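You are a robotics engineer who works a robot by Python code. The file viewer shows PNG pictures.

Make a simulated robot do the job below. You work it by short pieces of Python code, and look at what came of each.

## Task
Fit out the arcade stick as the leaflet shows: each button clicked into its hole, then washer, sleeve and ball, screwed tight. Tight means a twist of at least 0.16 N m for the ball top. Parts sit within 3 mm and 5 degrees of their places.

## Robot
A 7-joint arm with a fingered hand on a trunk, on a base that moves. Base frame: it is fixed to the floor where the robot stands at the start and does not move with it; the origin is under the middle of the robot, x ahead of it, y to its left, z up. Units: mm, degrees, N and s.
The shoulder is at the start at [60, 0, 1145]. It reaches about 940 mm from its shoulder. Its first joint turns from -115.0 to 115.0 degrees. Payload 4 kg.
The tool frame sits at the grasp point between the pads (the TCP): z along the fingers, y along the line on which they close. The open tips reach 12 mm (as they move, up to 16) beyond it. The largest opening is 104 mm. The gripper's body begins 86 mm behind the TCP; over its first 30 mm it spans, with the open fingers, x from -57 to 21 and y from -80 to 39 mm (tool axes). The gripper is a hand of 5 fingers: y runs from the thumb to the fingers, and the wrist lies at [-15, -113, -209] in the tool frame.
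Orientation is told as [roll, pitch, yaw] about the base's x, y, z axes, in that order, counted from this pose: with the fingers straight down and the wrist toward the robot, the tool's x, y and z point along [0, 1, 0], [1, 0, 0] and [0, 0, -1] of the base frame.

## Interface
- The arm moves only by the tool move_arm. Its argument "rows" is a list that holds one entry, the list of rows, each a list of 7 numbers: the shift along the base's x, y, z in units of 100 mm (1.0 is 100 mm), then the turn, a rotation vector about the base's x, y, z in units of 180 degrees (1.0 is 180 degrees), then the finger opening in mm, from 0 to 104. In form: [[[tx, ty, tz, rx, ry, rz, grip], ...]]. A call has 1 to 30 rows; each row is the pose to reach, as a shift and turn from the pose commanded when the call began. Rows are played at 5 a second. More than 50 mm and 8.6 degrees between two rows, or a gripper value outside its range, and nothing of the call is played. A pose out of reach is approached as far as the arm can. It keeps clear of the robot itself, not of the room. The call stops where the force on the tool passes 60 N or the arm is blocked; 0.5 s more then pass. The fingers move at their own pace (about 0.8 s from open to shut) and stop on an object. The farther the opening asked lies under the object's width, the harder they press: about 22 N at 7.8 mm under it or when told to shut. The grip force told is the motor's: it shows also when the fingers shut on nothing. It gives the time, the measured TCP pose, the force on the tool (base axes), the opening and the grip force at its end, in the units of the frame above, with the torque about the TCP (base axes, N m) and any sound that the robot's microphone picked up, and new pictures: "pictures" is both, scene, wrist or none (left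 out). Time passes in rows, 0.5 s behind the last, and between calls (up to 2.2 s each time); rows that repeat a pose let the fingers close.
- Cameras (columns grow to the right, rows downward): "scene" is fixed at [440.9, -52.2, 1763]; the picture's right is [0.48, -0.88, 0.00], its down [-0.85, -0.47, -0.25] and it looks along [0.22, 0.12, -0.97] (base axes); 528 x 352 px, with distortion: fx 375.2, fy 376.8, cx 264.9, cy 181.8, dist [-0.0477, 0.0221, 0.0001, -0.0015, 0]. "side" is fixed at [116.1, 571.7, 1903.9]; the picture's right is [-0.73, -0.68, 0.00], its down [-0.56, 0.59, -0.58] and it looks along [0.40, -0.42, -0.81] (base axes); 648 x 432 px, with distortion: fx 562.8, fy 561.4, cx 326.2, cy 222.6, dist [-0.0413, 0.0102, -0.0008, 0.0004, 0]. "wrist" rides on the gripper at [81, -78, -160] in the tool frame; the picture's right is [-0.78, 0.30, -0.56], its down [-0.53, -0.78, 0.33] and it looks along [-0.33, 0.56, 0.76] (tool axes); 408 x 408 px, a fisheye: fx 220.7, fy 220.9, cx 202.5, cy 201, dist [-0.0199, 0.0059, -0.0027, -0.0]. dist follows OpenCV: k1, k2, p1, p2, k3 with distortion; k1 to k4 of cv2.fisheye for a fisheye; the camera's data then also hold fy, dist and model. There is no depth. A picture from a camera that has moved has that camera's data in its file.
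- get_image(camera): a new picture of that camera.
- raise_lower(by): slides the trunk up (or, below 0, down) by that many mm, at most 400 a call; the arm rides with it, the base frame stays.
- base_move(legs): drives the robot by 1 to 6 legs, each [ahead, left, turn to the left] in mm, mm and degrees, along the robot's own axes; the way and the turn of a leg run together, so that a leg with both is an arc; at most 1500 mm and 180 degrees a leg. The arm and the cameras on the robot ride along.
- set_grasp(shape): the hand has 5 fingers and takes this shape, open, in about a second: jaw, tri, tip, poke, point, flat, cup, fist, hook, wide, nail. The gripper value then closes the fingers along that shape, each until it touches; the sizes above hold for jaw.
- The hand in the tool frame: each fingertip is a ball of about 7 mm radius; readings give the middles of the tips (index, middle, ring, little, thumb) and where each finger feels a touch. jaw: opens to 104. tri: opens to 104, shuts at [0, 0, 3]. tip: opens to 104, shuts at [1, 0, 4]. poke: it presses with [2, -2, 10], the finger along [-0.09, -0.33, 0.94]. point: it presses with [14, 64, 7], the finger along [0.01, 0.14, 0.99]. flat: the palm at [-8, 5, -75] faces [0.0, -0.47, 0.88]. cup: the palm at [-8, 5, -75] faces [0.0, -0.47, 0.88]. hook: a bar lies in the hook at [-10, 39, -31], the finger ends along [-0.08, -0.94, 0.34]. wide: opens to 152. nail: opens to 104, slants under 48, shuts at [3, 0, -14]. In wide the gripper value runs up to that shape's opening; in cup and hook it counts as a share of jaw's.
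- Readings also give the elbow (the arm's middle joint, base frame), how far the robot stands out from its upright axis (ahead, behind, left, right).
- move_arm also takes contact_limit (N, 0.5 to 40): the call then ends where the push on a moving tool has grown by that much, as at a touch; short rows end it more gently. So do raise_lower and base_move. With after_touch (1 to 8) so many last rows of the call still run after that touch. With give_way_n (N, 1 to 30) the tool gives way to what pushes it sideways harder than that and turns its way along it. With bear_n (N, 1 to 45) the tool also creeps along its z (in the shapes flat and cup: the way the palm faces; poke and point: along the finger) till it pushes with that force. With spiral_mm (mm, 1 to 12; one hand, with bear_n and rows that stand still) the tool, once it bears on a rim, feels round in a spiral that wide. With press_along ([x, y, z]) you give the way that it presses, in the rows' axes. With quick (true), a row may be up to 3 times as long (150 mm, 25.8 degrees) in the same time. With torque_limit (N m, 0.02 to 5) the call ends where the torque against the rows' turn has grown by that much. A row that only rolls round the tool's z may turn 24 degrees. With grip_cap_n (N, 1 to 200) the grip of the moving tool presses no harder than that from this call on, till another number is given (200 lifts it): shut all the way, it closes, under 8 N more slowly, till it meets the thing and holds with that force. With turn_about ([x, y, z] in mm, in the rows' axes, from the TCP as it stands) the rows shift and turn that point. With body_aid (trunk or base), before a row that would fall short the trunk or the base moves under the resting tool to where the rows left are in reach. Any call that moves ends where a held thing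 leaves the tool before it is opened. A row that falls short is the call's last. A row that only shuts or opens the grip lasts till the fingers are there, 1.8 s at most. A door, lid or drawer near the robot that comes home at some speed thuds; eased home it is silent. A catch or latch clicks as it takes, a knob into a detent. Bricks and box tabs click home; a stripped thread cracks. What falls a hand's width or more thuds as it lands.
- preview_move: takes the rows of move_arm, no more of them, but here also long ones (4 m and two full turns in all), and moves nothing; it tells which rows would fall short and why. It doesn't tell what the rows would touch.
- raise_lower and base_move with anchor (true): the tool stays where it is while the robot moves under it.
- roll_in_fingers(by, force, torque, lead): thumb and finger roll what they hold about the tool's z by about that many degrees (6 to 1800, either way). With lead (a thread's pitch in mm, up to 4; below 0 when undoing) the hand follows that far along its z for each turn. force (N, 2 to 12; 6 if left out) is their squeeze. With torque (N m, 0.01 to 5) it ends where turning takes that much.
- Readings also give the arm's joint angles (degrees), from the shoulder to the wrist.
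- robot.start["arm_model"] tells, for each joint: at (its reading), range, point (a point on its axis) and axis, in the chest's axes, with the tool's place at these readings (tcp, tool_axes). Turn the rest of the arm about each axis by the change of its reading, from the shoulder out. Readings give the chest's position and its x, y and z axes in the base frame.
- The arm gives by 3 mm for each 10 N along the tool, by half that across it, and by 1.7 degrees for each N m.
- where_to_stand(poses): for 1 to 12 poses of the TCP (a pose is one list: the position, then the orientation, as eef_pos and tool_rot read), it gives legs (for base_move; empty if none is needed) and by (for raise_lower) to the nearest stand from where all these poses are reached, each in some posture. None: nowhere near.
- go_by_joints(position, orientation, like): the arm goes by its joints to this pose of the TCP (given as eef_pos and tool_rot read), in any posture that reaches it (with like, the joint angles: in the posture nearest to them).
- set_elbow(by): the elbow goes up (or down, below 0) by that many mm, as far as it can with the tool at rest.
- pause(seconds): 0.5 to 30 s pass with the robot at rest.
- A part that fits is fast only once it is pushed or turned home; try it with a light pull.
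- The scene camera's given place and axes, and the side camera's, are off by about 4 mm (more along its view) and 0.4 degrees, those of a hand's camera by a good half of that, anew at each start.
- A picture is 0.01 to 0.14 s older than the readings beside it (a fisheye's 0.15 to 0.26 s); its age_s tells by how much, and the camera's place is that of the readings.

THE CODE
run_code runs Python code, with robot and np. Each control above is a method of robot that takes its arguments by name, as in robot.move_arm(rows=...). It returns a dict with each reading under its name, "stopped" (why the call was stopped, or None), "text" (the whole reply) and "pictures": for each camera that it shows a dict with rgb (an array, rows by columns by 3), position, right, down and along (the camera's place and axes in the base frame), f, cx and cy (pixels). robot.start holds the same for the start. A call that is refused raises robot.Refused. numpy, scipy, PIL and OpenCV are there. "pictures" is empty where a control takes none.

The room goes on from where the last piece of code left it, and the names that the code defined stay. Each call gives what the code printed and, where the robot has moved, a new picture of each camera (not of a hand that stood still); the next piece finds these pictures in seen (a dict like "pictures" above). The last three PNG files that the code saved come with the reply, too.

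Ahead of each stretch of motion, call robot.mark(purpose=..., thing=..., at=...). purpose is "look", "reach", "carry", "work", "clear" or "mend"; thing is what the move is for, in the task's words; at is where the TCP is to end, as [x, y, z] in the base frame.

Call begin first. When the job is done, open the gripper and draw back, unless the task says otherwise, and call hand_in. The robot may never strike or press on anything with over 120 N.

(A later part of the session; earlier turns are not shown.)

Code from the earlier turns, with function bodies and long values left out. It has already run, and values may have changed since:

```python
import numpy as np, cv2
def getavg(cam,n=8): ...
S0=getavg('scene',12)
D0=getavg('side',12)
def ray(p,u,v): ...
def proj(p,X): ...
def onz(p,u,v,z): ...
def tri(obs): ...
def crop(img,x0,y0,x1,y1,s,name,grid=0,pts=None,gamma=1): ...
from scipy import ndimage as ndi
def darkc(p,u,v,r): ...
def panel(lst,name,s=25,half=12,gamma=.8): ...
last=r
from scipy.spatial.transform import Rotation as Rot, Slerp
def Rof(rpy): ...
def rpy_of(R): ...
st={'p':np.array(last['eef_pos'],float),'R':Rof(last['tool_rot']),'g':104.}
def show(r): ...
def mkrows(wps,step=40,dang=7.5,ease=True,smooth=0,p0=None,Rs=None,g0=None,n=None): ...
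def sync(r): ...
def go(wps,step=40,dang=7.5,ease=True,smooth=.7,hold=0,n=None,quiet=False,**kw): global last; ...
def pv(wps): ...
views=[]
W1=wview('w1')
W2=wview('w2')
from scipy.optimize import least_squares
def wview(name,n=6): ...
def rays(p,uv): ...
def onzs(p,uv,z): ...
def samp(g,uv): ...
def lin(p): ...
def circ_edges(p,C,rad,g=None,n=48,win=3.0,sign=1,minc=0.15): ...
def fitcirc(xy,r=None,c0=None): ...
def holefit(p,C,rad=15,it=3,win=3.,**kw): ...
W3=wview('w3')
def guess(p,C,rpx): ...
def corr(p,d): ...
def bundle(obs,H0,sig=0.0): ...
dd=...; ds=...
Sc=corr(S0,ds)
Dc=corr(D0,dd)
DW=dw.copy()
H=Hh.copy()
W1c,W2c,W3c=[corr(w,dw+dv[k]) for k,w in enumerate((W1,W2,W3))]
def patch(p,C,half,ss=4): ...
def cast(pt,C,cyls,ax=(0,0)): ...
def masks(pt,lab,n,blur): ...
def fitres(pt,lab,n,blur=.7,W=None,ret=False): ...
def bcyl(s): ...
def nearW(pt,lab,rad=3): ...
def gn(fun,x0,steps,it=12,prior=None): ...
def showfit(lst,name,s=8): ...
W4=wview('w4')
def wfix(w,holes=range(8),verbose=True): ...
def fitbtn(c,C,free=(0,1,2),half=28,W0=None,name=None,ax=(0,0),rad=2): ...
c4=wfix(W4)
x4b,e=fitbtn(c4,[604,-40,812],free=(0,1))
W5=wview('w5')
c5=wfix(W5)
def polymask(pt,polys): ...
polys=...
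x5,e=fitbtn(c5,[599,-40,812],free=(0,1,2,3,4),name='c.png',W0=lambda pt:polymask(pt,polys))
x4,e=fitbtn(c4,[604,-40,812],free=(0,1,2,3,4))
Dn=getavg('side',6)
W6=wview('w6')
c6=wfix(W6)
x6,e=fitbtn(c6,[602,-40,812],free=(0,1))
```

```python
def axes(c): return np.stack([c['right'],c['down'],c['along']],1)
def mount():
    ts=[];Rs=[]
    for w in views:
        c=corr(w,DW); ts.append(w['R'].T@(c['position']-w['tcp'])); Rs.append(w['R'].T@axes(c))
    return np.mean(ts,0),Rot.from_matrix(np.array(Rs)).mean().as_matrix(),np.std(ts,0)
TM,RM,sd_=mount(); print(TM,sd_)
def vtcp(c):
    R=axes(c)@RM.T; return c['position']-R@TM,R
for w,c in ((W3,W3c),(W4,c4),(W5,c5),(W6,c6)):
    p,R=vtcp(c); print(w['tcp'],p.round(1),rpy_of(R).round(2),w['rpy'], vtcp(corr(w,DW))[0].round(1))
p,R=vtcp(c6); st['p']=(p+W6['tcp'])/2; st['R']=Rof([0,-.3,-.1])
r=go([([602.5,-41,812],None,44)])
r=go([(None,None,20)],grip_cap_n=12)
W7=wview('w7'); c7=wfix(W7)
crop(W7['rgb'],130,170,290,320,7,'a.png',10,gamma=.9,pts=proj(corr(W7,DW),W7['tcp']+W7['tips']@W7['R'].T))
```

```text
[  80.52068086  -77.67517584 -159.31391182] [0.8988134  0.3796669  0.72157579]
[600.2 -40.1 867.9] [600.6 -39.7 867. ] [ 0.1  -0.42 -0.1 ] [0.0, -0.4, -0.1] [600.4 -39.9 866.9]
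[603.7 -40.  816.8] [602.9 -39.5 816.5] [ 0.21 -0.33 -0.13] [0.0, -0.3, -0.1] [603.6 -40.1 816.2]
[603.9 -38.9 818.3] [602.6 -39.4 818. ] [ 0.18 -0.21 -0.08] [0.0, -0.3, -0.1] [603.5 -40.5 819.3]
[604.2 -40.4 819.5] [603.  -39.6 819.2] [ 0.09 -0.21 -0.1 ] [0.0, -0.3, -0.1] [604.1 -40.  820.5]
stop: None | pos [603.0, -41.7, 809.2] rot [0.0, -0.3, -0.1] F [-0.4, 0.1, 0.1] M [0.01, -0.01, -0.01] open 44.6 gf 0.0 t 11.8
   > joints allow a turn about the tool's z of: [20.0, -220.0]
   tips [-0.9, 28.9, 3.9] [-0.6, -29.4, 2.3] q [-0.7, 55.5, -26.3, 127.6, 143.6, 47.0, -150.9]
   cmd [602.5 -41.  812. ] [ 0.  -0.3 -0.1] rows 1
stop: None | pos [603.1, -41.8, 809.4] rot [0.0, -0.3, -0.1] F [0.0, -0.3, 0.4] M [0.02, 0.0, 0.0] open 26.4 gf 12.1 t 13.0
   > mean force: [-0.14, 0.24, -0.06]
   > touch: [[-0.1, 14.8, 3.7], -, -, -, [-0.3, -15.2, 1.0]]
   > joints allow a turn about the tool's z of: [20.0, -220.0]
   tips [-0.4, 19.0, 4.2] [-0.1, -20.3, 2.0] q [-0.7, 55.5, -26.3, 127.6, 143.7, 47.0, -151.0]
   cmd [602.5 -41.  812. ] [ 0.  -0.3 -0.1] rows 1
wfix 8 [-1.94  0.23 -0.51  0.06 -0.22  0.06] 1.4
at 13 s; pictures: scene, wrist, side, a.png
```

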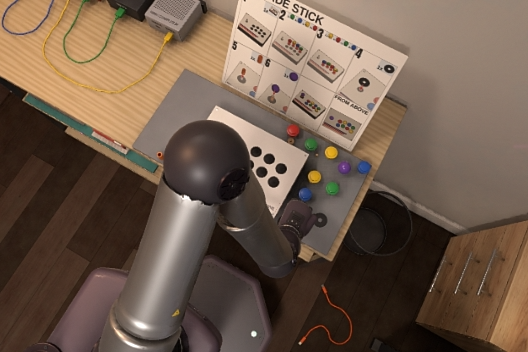

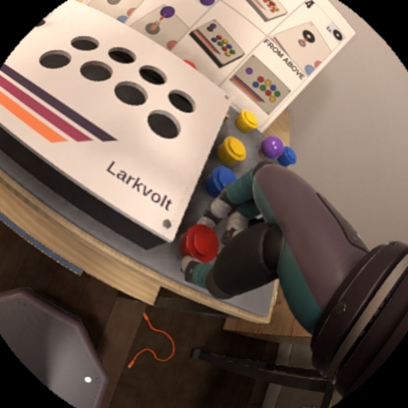

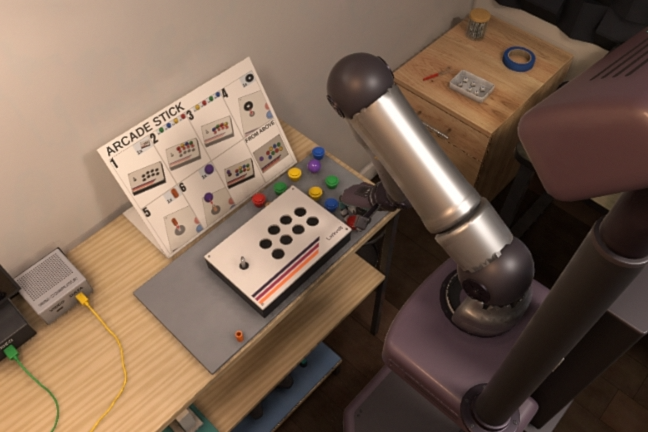

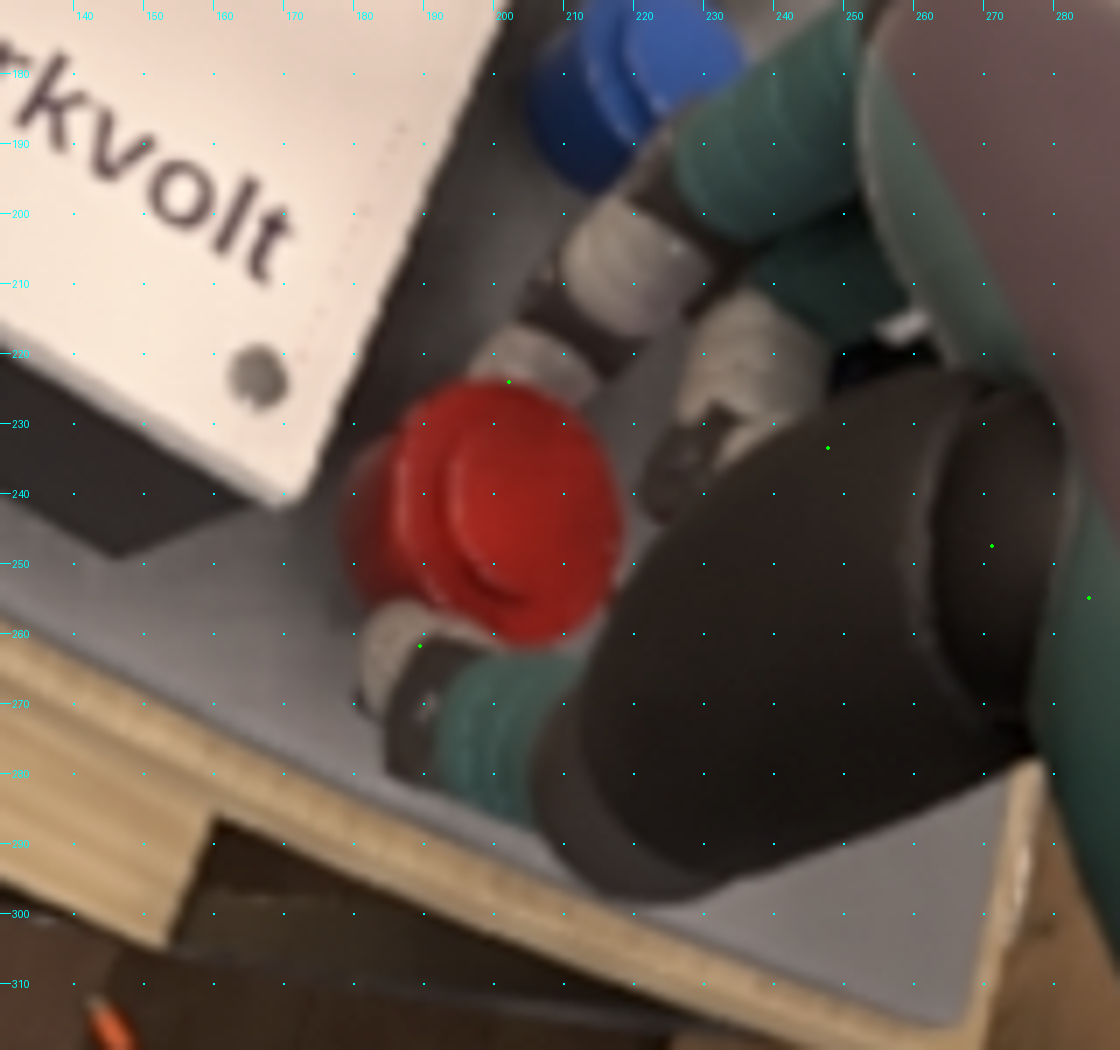

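```python
st['p']=np.array([602.9,-41,808.7]); st['R']=Rof([0,-.2,-.1])
polysB=[[(194,222),(200,222),(207,223),(215,229),(219,222),(205,208)],[(178,262),(183,256),(189,254),(195,256),(203,262),(215,262),(215,290),(178,290)],[(219,250),(213,264),(230,264),(230,240)]]
def inhand(w,c,C0,free=(0,1,2,3,4),name='c.png',polys=None):
    polys=polysB[1:] if polys is None else polys
    x,e=fitbtn(c,C0,free=free,name=name,W0=lambda pt:polymask(pt,polys))
    p,R=vtcp(c); print('btn',x.round(2),round(e,4),'in tool',(R.T@(x[:3]-p)).round(2),'vtcp',p.round(1),rpy_of(R).round(2)); return x,R.T@(x[:3]-p)
x7,o7=inhand(W7,c7,[602,-40,812]); x7,o7=inhand(W7,c7,[602,-40,812],free=(0,1))
robot.mark(purpose='carry',thing='red button',at=[690,158,870])
r=go([([603,-41,885],None,None),([690,157.6,885],[0,0,0],None),([690,157.6,870],None,None)],smooth=1.0)
W8=wview('w8'); D8=getavg('side',6)
crop(W8['rgb'],120,150,300,330,6,'a.png',10,gamma=.9,pts=proj(corr(W8,DW),H))
crop(D8['rgb'],230,190,330,270,10,'b.png',10,gamma=.8)
```

```text
btn [600.5  -40.83 811.94  -2.83   1.89] 0.0265 in tool [ 0.36 -2.09 -4.26] vtcp [602.6 -41.2 807.7] [ 0.22 -0.22 -0.03]
btn [600.32 -40.54 812.     0.     0.  ] 0.0274 in tool [ 0.65 -2.27 -4.31] vtcp [602.6 -41.2 807.7] [ 0.22 -0.22 -0.03]
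stop: None | pos [689.4, 158.9, 870.8] rot [-0.3, 0.2, -0.2] F [-0.6, 0.6, 0.8] M [-0.01, 0.02, 0.01] open 25.7 gf 12.4 t 15.4
   > touch: [[-0.3, 15.1, 3.4], -, -, -, [0.3, -15.8, 1.1]]
   > joints allow a turn about the tool's z of: [330.0, -220.0]
   tips [-0.4, 19.0, 4.2] [0.2, -20.1, 2.3] q [-44.1, 48.4, -36.2, 118.2, 146.4, 18.9, -117.8]
   cmd [690.  157.6 870. ] [0. 0. 0.] rows 9
at 15 s; pictures: scene, wrist, side, c.png, a.png, b.png
```

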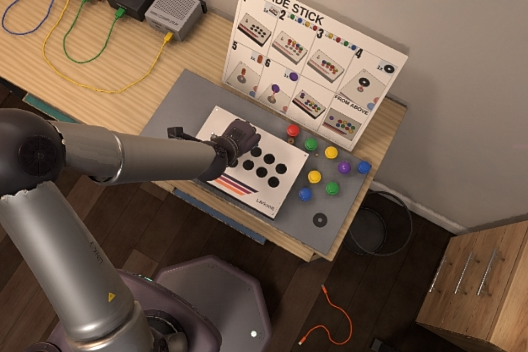

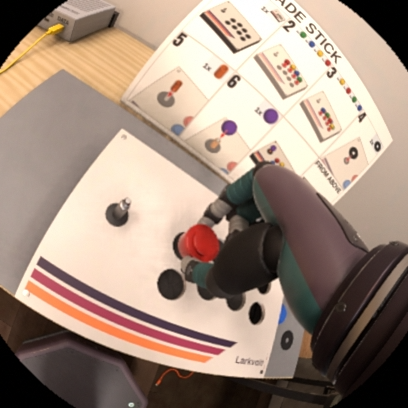

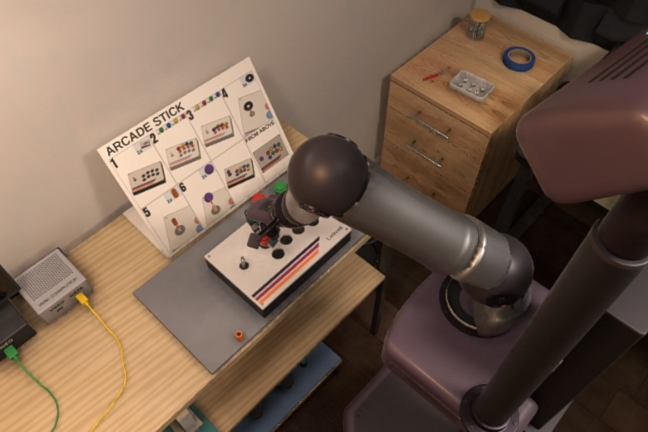

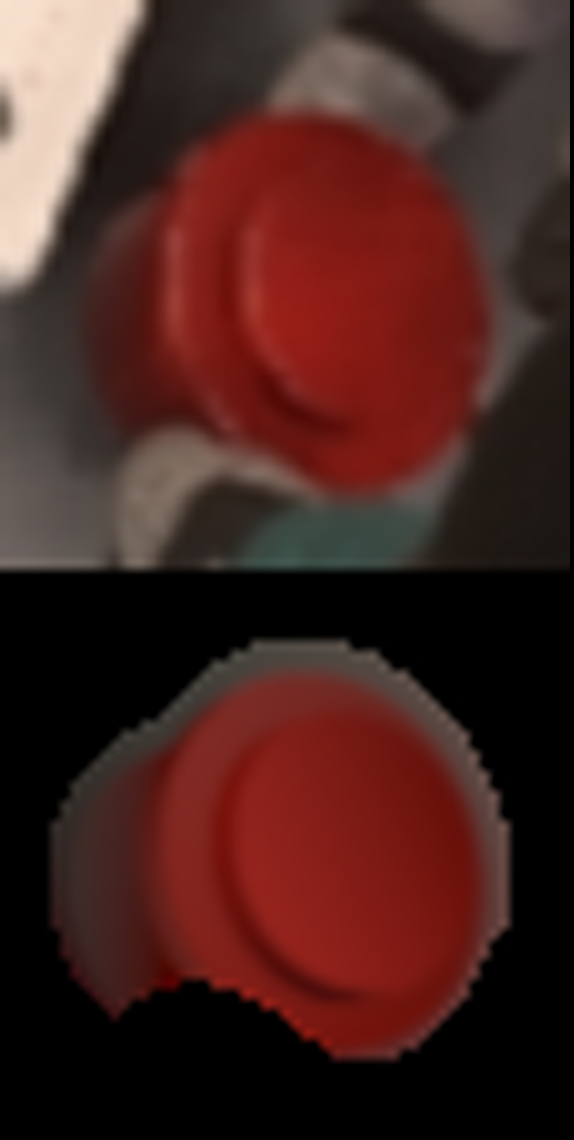

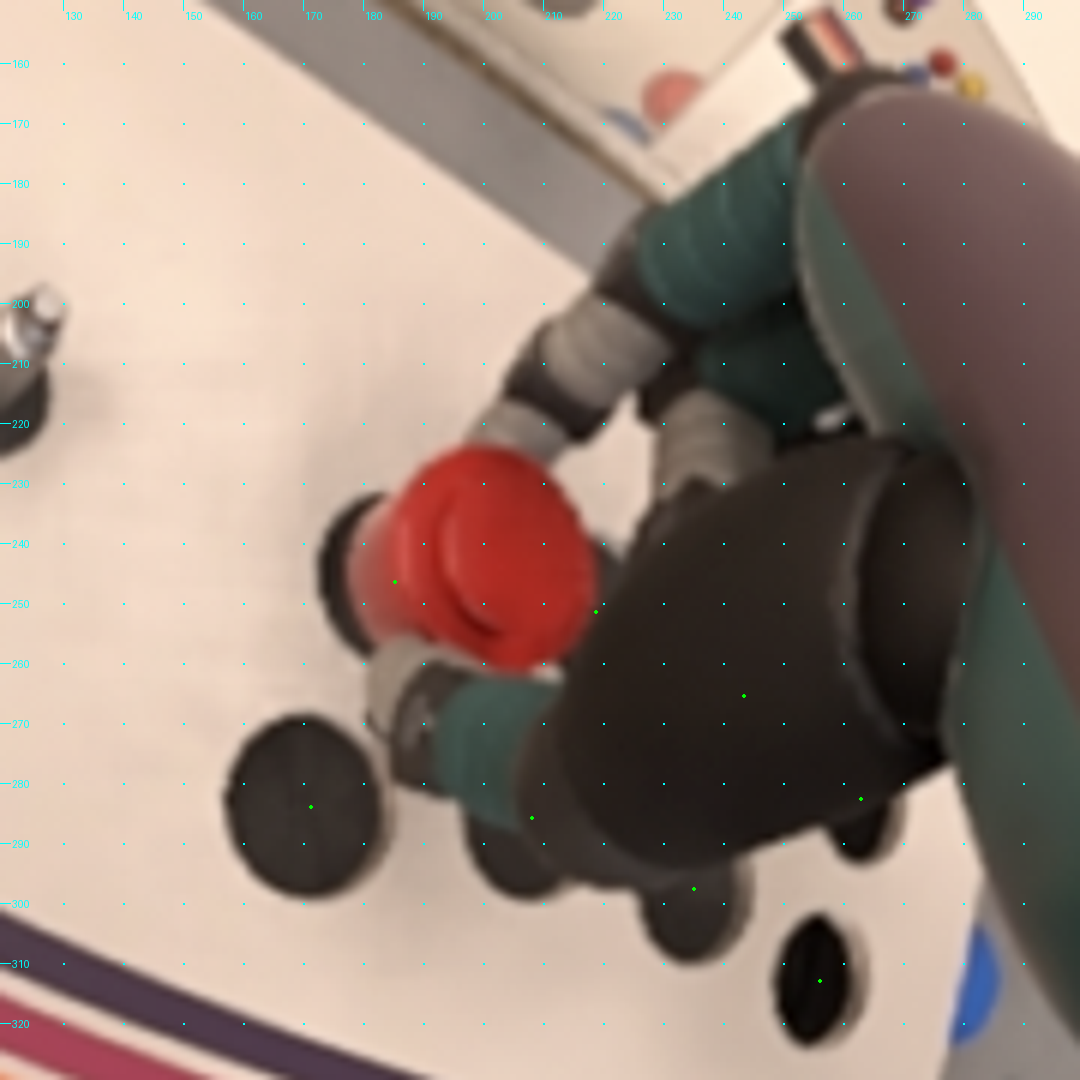

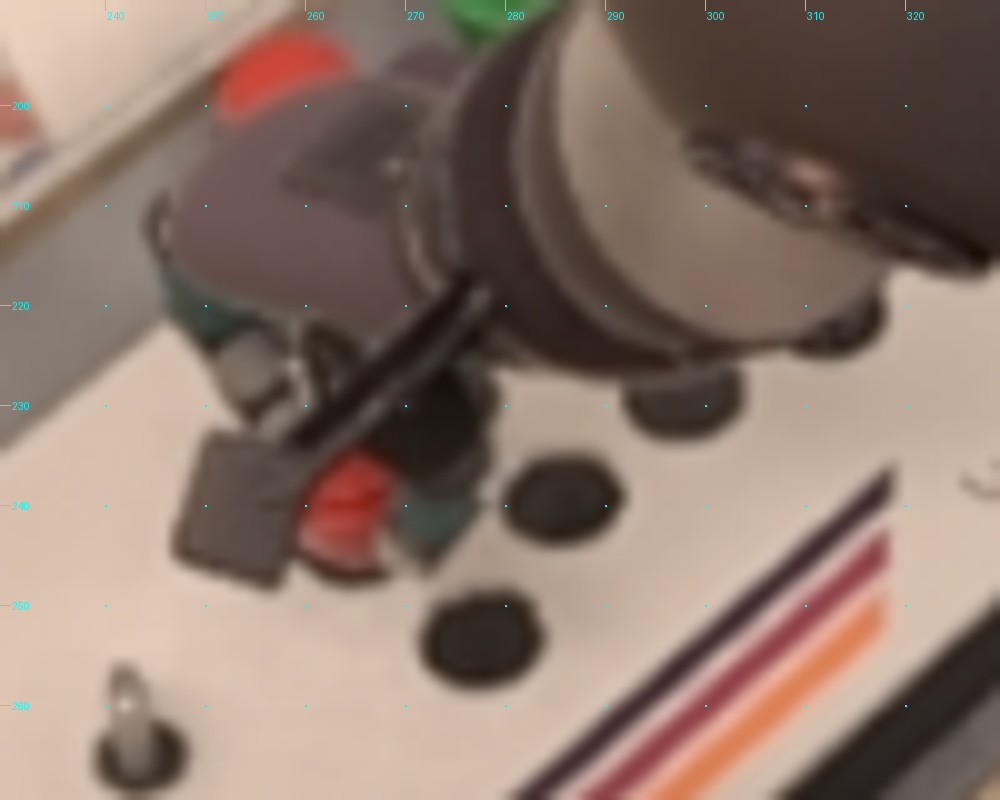

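```python
def hole_edges(c,i,Hi,rad=14.4,minbright=.5):
    g=lin(c).mean(2)
    uv,a=circ_edges(c,Hi-[0,0,.7],rad,g=g,win=2.6,minc=.22)
    if len(uv)==0: return uv
    ctr=proj(c,Hi); n=uv-ctr; n/=np.linalg.norm(n,axis=1)[:,None]
    gi=ndi.map_coordinates(g,(uv-2.5*n).T[::-1],order=1); go_=ndi.map_coordinates(g,(uv+4*n).T[::-1],order=1)
    rgb=np.stack([ndi.map_coordinates(c['rgbf'][...,k],(uv-2.5*n).T[::-1],order=1) for k in range(3)],1)
    ro=np.stack([ndi.map_coordinates(c['rgbf'][...,k],(uv+3*n).T[::-1],order=1) for k in range(3)],1)
    ok=(gi<.33)&(go_>minbright)&(np.ptp(rgb,axis=1)<22)&(np.ptp(ro,axis=1)<62)
    return uv[ok]
def hole_res(c,uv,Hi,rad,t,bias):
    d=rays(c,uv); o=c['position']
    def rr(z):
        s=(z-o[2])/d[:,2]; q=o[:2]+d[:,:2]*s[:,None]-Hi[:2]; n=np.linalg.norm(q,axis=1); u=q/n[:,None]
        # mm per px across the edge
        g=np.c_[u,-(u*d[:,:2]).sum(1)/d[:,2]]; mpp=np.linalg.norm(g,axis=1)*s/c['f']
        return (n-rad)/mpp
    return np.maximum(rr(Hi[2]),rr(Hi[2]-t))+bias
E=[]
wl=[W1,W2,W3,W4,W6,W7,W8]
for w in [S0,D0]+wl:
    c=Sc if w is S0 else Dc if w is D0 else corr(w,DW)
    cnt=[]
    for i in range(8):
        if w is W8 and i in (1,2): cnt.append(0); continue
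        uv=hole_edges(c,i,H[i]); 
        if w is W8 and len(uv):
            keep={0:uv[:,0]<179,3:uv[:,1]>287,4:uv[:,1]>0,5:(uv[:,1]>288)&(uv[:,0]<209),6:uv[:,1]>299,7:uv[:,1]>0}[i]; uv=uv[keep]
        cnt.append(len(uv))
        if len(uv)>3: E.append((w,i,uv))
    print(cnt)
def bundle2(E,wl,sig=.5,x0=None):
    def unpack(x): return np.c_[x[:16].reshape(8,2),np.full(8,x[16])],x[17:23],x[23:29],x[29:35],x[35:40],x[40:].reshape(-1,6)
    def res(x):
        Hh,dw,ds,dd,s,dv=unpack(x); cams={id(S0):(corr(S0,ds),s[3]),id(D0):(corr(D0,dd),s[4])}
        for k,w in enumerate(wl): cams[id(w)]=(corr(w,dw+dv[k]),s[2])
        out=[]
        for p,i,uv in E:
            e=hole_res(cams[id(p)][0],uv,Hh[i],s[0],s[1],cams[id(p)][1])/.3; out.append(e/(1+(e/1.5)**2)**.25)
        return np.concatenate(out+[dw/[2,2,2,.25,.25,.25],ds/[3,3,5,.4,.4,.4],dd/[3,3,5,.4,.4,.4],(dv/(np.array([1,1,1,.15,.15,.15])*max(sig,1e-3))).ravel()])
    if x0 is None: x0=np.r_[H[:,:2].ravel(),H[0,2],DW,ds,dd,15,2,.2,.2,.2,np.zeros(6*len(wl))]
    f=least_squares(res,x0,max_nfev=25); sd=np.sqrt(np.diag(np.linalg.inv(f.jac.T@f.jac)))
    return unpack(f.x),f,sd
(Hh,dw,ds2,dd2,s_,dv),f,sd=bundle2(E,wl,.7)
print(Hh.round(2),dw.round(2),ds2.round(2),dd2.round(2),s_.round(2),dv.round(2),'cost',f.cost,len(f.fun),sd[[0,1,16,35]].round(2),sep='\n')
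crop(W8['rgb'],120,190,300,330,6,'a.png',10,gamma=.9,pts=np.vstack([uv for w,i,uv in E if w is W8]))
```

```text
[48, 45, 45, 48, 48, 47, 46, 48]
[48, 48, 48, 48, 48, 48, 48, 48]
[48, 48, 48, 48, 48, 48, 48, 48]
[48, 46, 48, 48, 48, 48, 48, 48]
[28, 39, 43, 35, 33, 37, 48, 38]
[26, 31, 30, 28, 26, 33, 32, 29]
[30, 44, 41, 27, 30, 35, 31, 36]
[18, 26, 28, 24, 20, 22, 23, 24]
[14, 0, 0, 14, 41, 11, 21, 39]
[[693.64 155.47 843.77]
 [708.29 116.76 843.77]
 [708.58  77.84 843.77]
 [700.83  38.46 843.77]
 [653.56 155.34 843.77]
 [667.95 116.63 843.77]
 [668.27  77.63 843.77]
 [660.45  38.27 843.77]]
[ 1.27 -2.35  0.94 -0.2   0.38 -0.21]
[-0.88  0.19 -1.38 -0.09  0.41 -0.85]
[ 3.85  4.06 -0.25  0.23 -0.15 -0.17]
[14.8   1.29  0.19  0.11  0.35]
[[ 0.35 -0.32 -1.25  0.18 -0.06 -0.08]
 [-0.78 -0.47 -0.23  0.02  0.12 -0.1 ]
 [ 0.7  -1.26  0.24 -0.17  0.01  0.1 ]
 [ 0.72 -0.22 -0.3  -0.08 -0.07  0.18]
 [-0.46  0.18  0.31 -0.2   0.15  0.  ]
 [ 0.08  0.65 -1.64 -0.01  0.16 -0.14]
 [-0.46  1.15  2.97  0.23 -0.23 -0.01]]
cost
1140.2485306262101
2720
[1.9  1.86 1.95 0.06]
at 15 s; pictures: a.png
```

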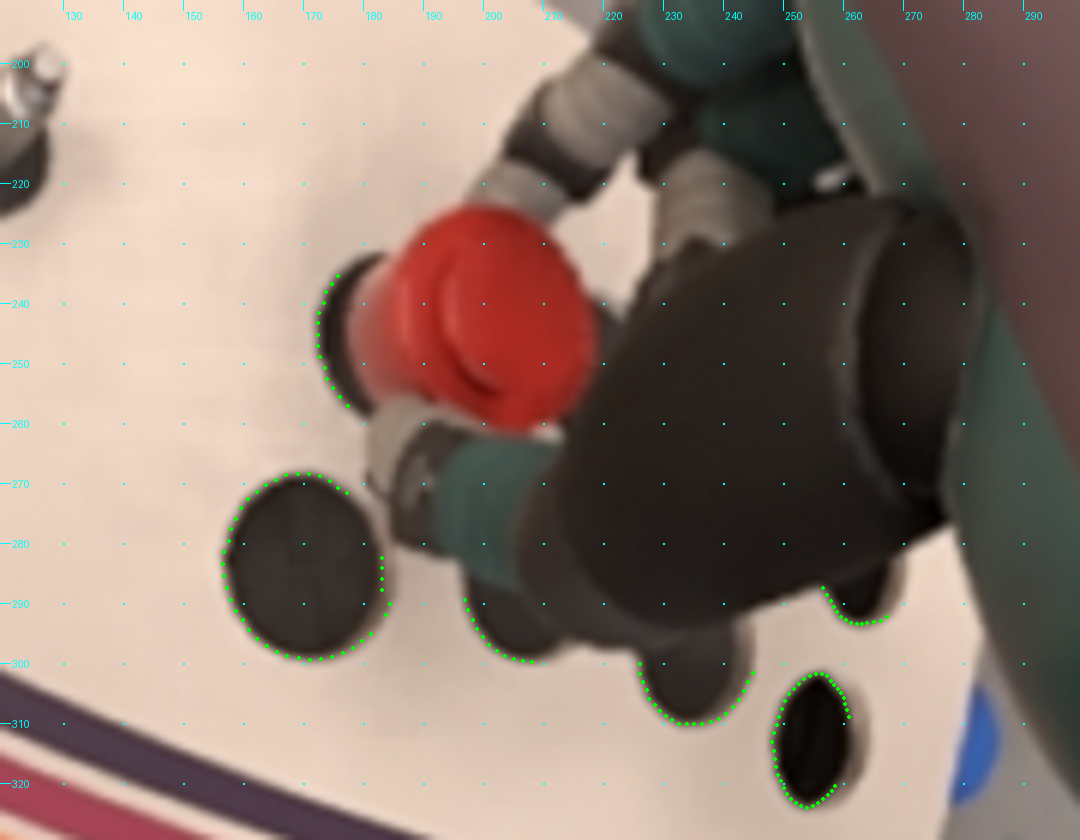

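```python
def casthole(pt,C,rad,t):
    d=pt['d'];o=pt['o']
    def ins(z):
        s=(z-o[2])/d[:,2]; return (o[0]+d[:,0]*s-C[0])**2+(o[1]+d[:,1]*s-C[1])**2<rad*rad
    a=ins(C[2]); b=ins(C[2]-t); return np.where(a,np.where(b,2,1),0)
def hpatch(c,C,rad=15):
    a=np.arange(8)*np.pi/4; uv=proj(c,C+rad*np.c_[np.cos(a),np.sin(a),0*a]); return patch(c,C,int(np.abs(uv-proj(c,C)).max()+5),ss=3)
def fithole(c,C,rad=15,t=3,free=(0,1),Wf=None,blur=.75):
    x=np.r_[C,rad,t].astype(float); free=list(free); pt=hpatch(c,x[:3],rad)
    for rep in range(2):
        W=nearW(pt,casthole(pt,x[:3],x[3],x[4]),3)
        if Wf is not None: W=W*Wf(pt)
        def f(y):
            z=x.copy(); z[free]=y; return fitres(pt,casthole(pt,z[:3],z[3],z[4]),3,blur,W=W)
        y,e=gn(f,x[free],np.array([.3,.3,.3,.3,.5])[free],5); x[free]=y
    return x,e
for c in (W3c,c4,W2c):
  for i in (4,7,3):
    print(fithole(c,H[i],free=(0,1,3,4))[0].round(2))
c8=corr(W8,DW)
for i in (4,7): print(fithole(c8,H[i],free=(0,1,3,4))[0].round(2))
```

```text
[649.79 157.3  843.92  15.08   4.48]
[656.02  40.59 843.92  15.04   4.69]
[695.88  40.77 843.92  14.99   4.31]
[649.93 157.43 843.92  15.09   4.79]
[655.99  40.66 843.92  15.01   4.74]
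[695.95  40.74 843.92  15.06   4.67]
[649.88 157.34 843.92  14.97   3.67]
[656.28  40.55 843.92  14.89   3.51]
[696.3   40.57 843.92  15.06   4.2 ]
[650.07 157.28 843.92  15.     3.81]
[656.25  39.85 843.92  15.02   4.17]
at 15 s; pictures: none, as the robot has not moved
```

```python
HANDP=[(176,232),(186,222),(196,217),(208,196),(224,182),(252,160),(270,156),(408,150),(408,408),(300,408),(283,300),(276,282),(250,294),(222,304),(204,292),(182,286),(177,262),(174,245)]
def wfix2(w,holes,held=True,verbose=True,HP=None):
    c=corr(w,DW); ob=[]; HP=HP or HANDP
    for i in holes:
        uv=proj(c,H[i]); 
        if not(15<uv[0]<393 and 15<uv[1]<393): continue
        a=np.arange(24)*np.pi/12; rim=proj(c,H[i]+15*np.c_[np.cos(a),np.sin(a),0*a])
        vis=np.mean([cv2.pointPolygonTest(np.array(HP,np.float32),(float(u),float(v)),False)<0 for u,v in rim])
        if vis<.45: continue
        x,e=fithole(c,H[i],15.05,4.2,Wf=lambda pt:polymask(pt,[HP]))
        if verbose: print('  hole',i,(x[:2]-H[i,:2]).round(2),round(e,3),round(vis,2))
        if e<.06: ob.append((i,proj(c,x[:3]),.15/vis**2))
    if not ob: return c
    fun=lambda d:np.r_[np.concatenate([(proj(corr(w,DW+d),H[i])-uv)/s for i,uv,s in ob]),d/np.array([.7,.7,.7,.1,.1,.1])]
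    f=least_squares(fun,np.zeros(6),loss='soft_l1')
    if verbose: print('wfix2',len(ob),f.x.round(2),np.abs(f.fun[:-6]).max().round(1))
    return corr(w,DW+f.x)
c8=wfix2(W8,range(8)); p8,R8=vtcp(c8)
x8,o8=inhand(W8,c8,p8+R8@o7,free=(0,1)); x8b,_=inhand(W8,c8,p8+R8@o7,name=None)
print('cmd',st['p'],'err',H[0]-x8[:3])
```

```text
hole 4 [ 0.19 -0.25] 0.017 0.79
  hole 6 [ 0.14 -0.81] 0.007 0.46
  hole 7 [ 0.14 -0.74] 0.018 1.0
wfix2 3 [-0.23  0.16  0.26  0.01 -0.04  0.  ] 0.3
btn [687.4  158.83 874.39   0.     0.  ] 0.0528 in tool [ 0.1  -2.57 -4.31] vtcp [690.  158.7 870.1] [-0.21  0.09 -0.14]
btn [685.3  160.74 878.16  -1.65   2.36] 0.0529 in tool [ 1.99 -4.68 -8.09] vtcp [690.  158.7 870.1] [-0.21  0.09 -0.14]
cmd [690.  157.6 870. ] err [  2.53104915  -1.2222102  -30.46876471]
at 15 s; pictures: c.png
```

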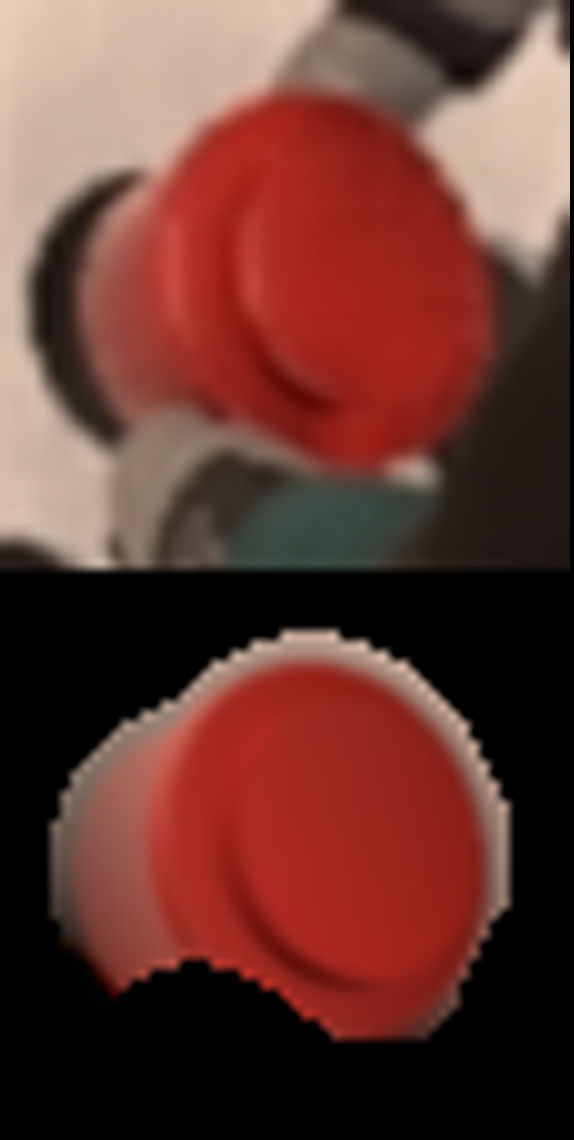

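```python
robot.mark(purpose='carry',thing='red button',at=[692.4,156.3,852])
r=go([([692.4,156.3,861],None,None),([692.4,156.3,848],None,None)],step=4,smooth=.5,ease=False,contact_limit=4)
W9=wview('w9')
crop(W9['rgb'],130,190,270,320,8,'a.png',10,gamma=.9,pts=proj(corr(W9,DW),H))
```

```text
stop: stopped in row 6: the force on the tool changed by as much as was asked; the commanded pose now lies on the row's line, as far along as the tool got | pos [693.4, 156.0, 854.1] rot [-0.3, 0.1, -0.2] F [1.5, 0.7, 0.5] M [-0.01, -0.04, -0.02] open 27.4 gf 12.0 t 17.2
   > touch: [[0.3, 14.4, 2.6], -, -, -, [0.1, -14.9, 0.8]]
   > joints allow a turn about the tool's z of: [330.0, -220.0]
   > stopped in row 6: the force on the tool changed by as much as was asked; the commanded pose now lies on the row's line, as far along as the tool got
   tips [0.0, 19.4, 2.9] [-0.8, -19.2, 2.1] q [-44.3, 52.2, -36.9, 117.2, 147.8, 21.4, -117.3]
   cmd [693.4 156.  854.1] [-0.3  0.1 -0.2] rows 6
at 17 s; pictures: scene, wrist, side, a.png
```

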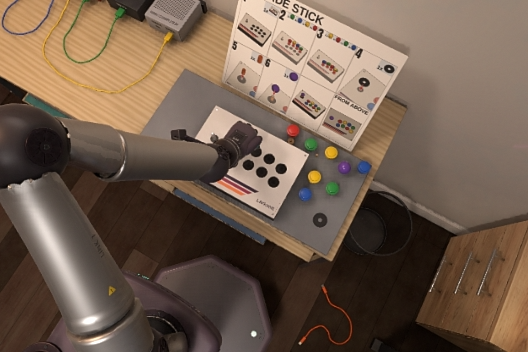

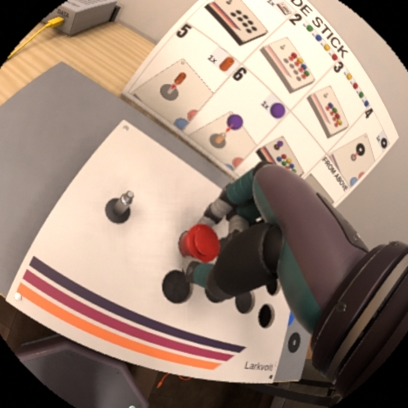

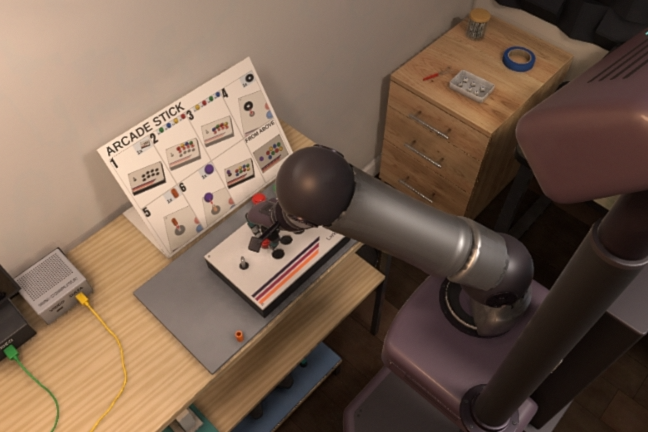

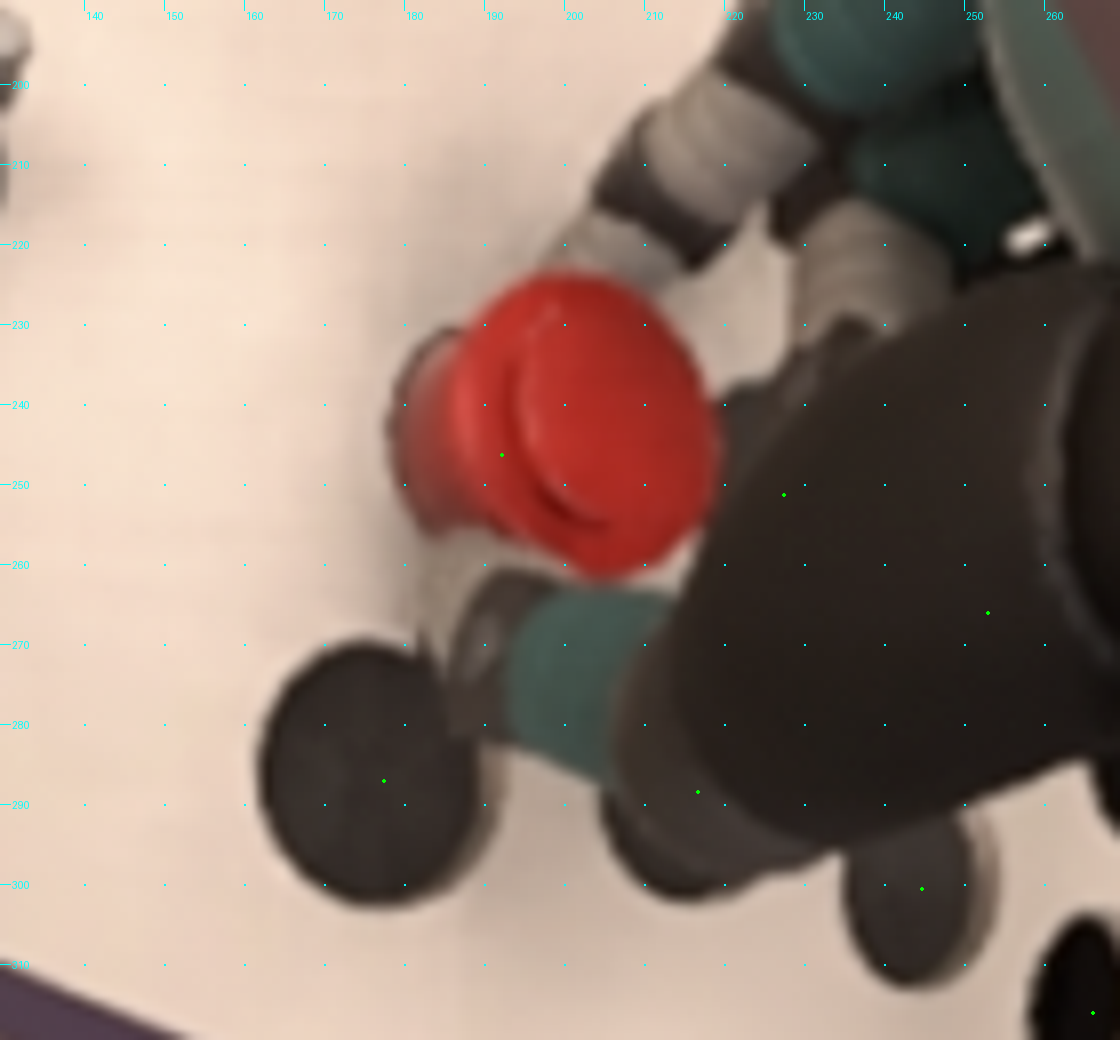

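```python
c9=wfix2(W9,range(1,8)); p9,R9=vtcp(c9)
x9,o9=inhand(W9,c9,p9+R9@o7,free=(0,1)); x9b,_=inhand(W9,c9,p9+R9@o7,free=(0,1,3,4),name=None)
a=np.arange(36)*np.pi/18; cir=np.c_[np.cos(a),np.sin(a),0*a]
crop(W9['rgb'],165,210,230,275,16,'a.png',10,gamma=.9,pts=proj(c9,H[0]+15.05*cir))
crop(W8['rgb'],165,210,230,275,16,'b.png',10,gamma=.9,pts=proj(c8,H[0]+15.05*cir))
print(H[0])
```

```text
hole 4 [0.77 0.28] 0.016 0.75
  hole 6 [ 0.87 -0.08] 0.009 0.62
  hole 7 [0.71 0.05] 0.016 1.0
wfix2 3 [-0.04  0.69 -0.04 -0.03 -0.01 -0.01] 0.4
btn [691.12 156.15 856.83   0.     0.  ] 0.0354 in tool [-0.58 -2.03 -4.31] vtcp [693.1 156.7 852.5] [-0.24 -0.02 -0.14]
btn [ 6.9113e+02  1.5611e+02  8.5683e+02  6.6000e-01 -3.2000e-01] 0.0352 in tool [-0.62 -2.02 -4.31] vtcp [693.1 156.7 852.5] [-0.24 -0.02 -0.14]
[689.93528466 157.60608378 843.91909799]
at 17 s; pictures: c.png, a.png, b.png
```

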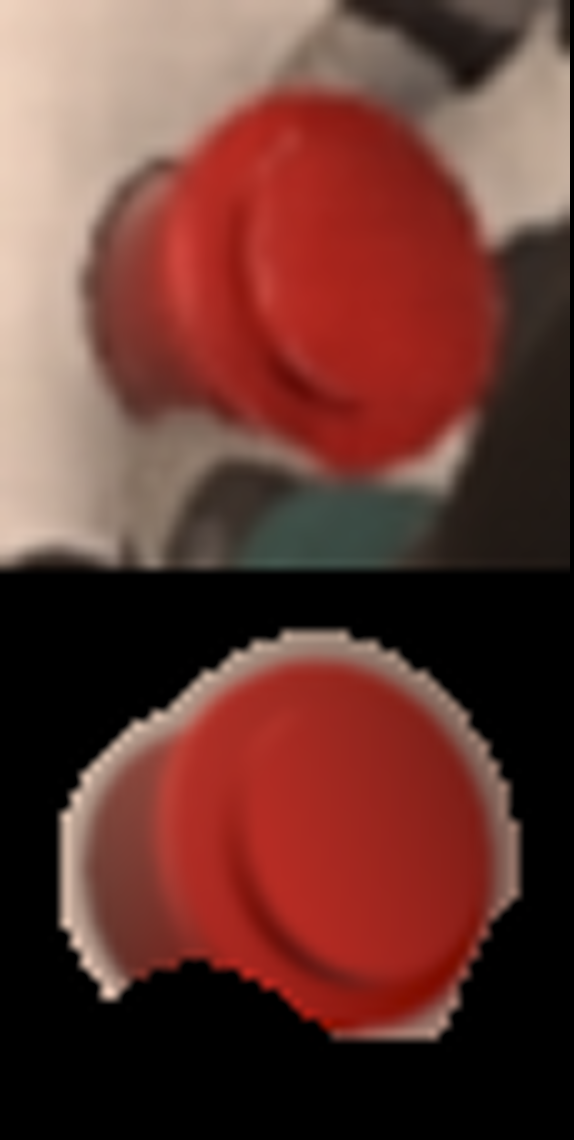

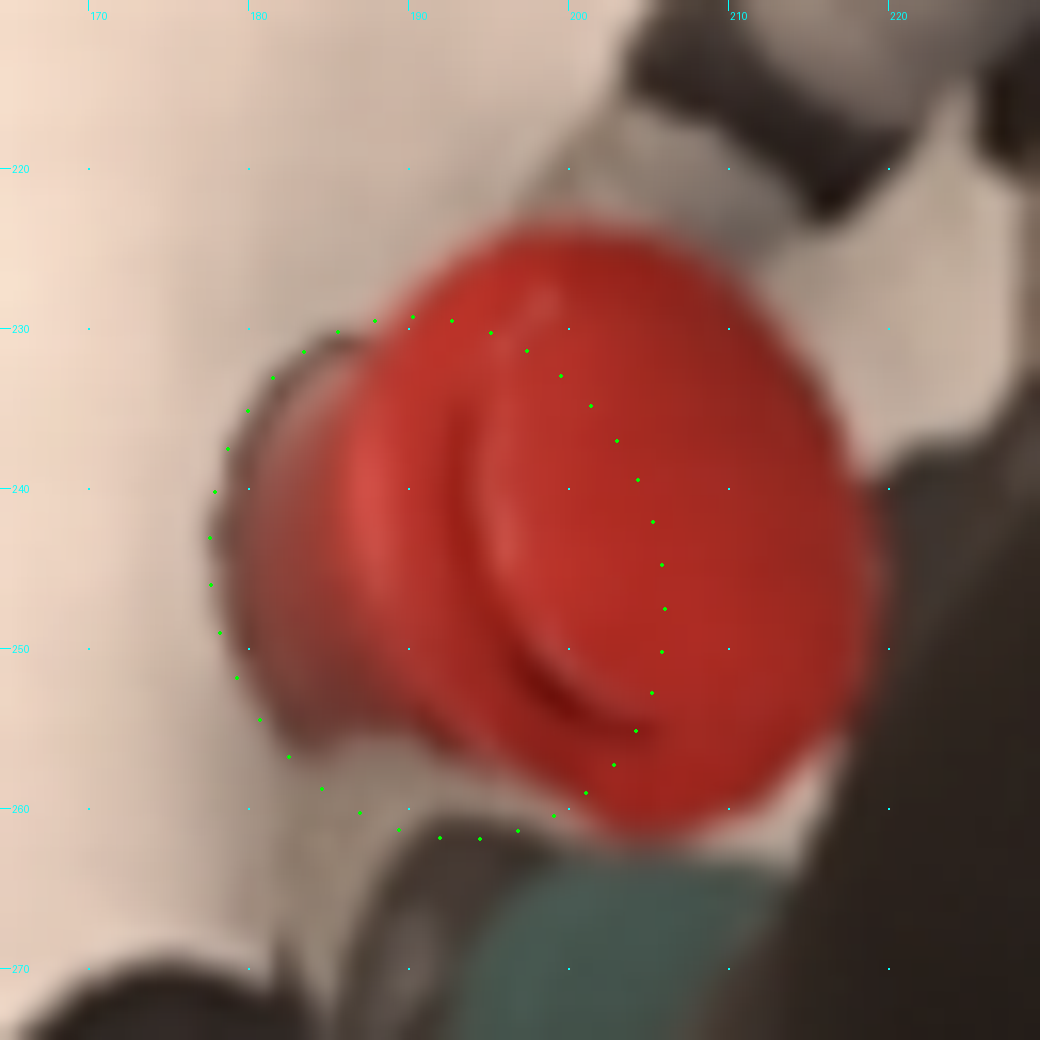

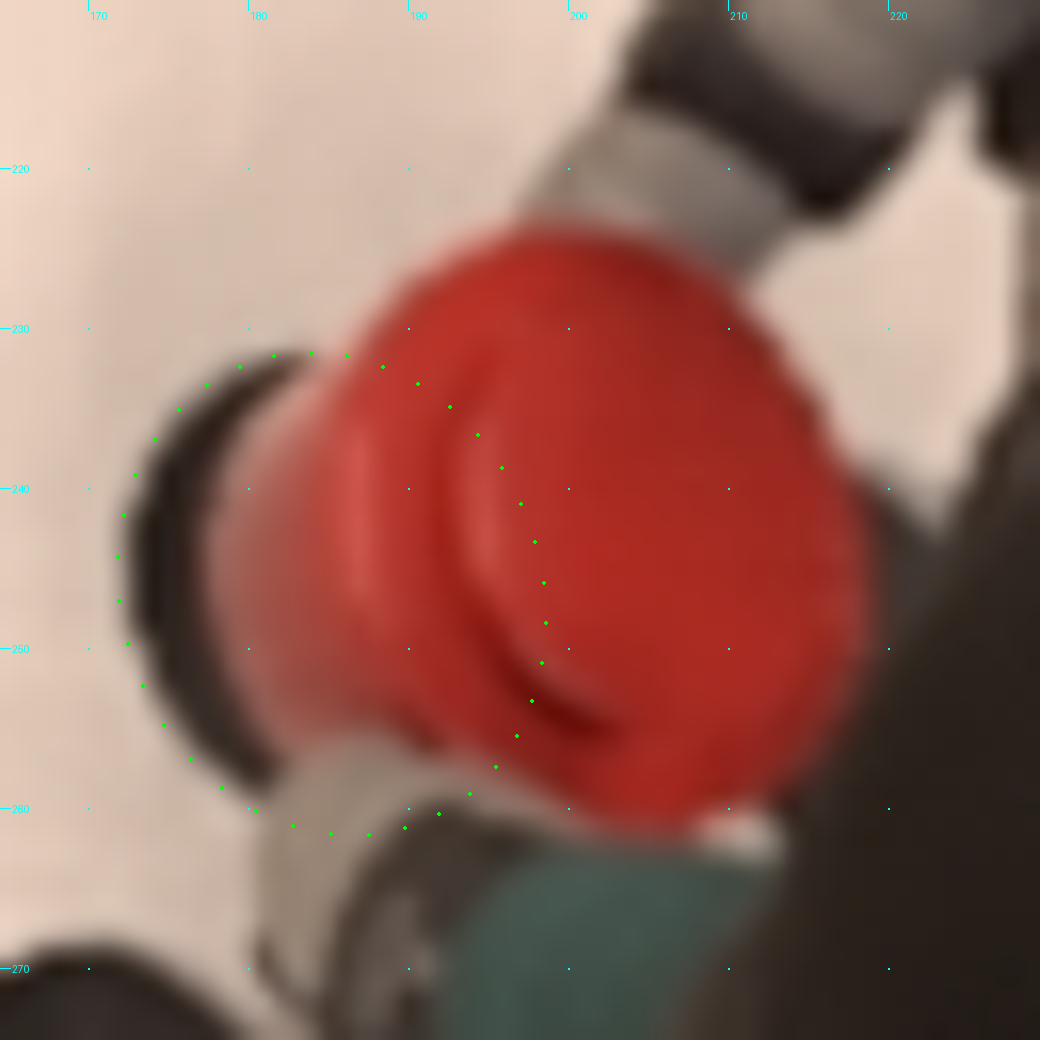

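```python
r=go([([692.8,156.6,854.5],None,42)])
W10=wview('w10'); c10=wfix2(W10,range(1,8)); p10,R10=vtcp(c10)
crop(W10['rgb'],150,195,250,295,10,'a.png',10,gamma=.9,pts=proj(c10,H[0]+15.05*cir))
x,e=fitbtn(c10,H[0]+[0,0,8],free=(0,1,2),name='b.png'); print(x.round(2),e)
```

```text
stop: None | pos [691.4, 156.8, 854.8] rot [-0.3, 0.1, -0.1] F [0.0, 0.0, -0.3] M [-0.01, -0.03, -0.01] open 41.6 gf 0.0 t 18.6
   > joints allow a turn about the tool's z of: [330.0, -220.0]
   tips [0.5, 27.7, 4.2] [0.7, -28.8, 3.3] q [-44.5, 52.1, -36.9, 117.4, 147.9, 21.3, -117.3]
   cmd [692.8 156.6 854.5] [-0.3  0.1 -0.2] rows 1
  hole 4 [ 0.25 -0.69] 0.038 0.71
  hole 6 [ 0.45 -1.53] 0.009 0.54
  hole 7 [ 0.56 -1.33] 0.016 1.0
wfix2 3 [-0.57  0.1   0.2  -0.01 -0.04  0.06] 0.5
[691.8  155.78 844.31   0.     0.  ] 0.049898304614857975
at 19 s; pictures: scene, wrist, side, a.png, b.png
```

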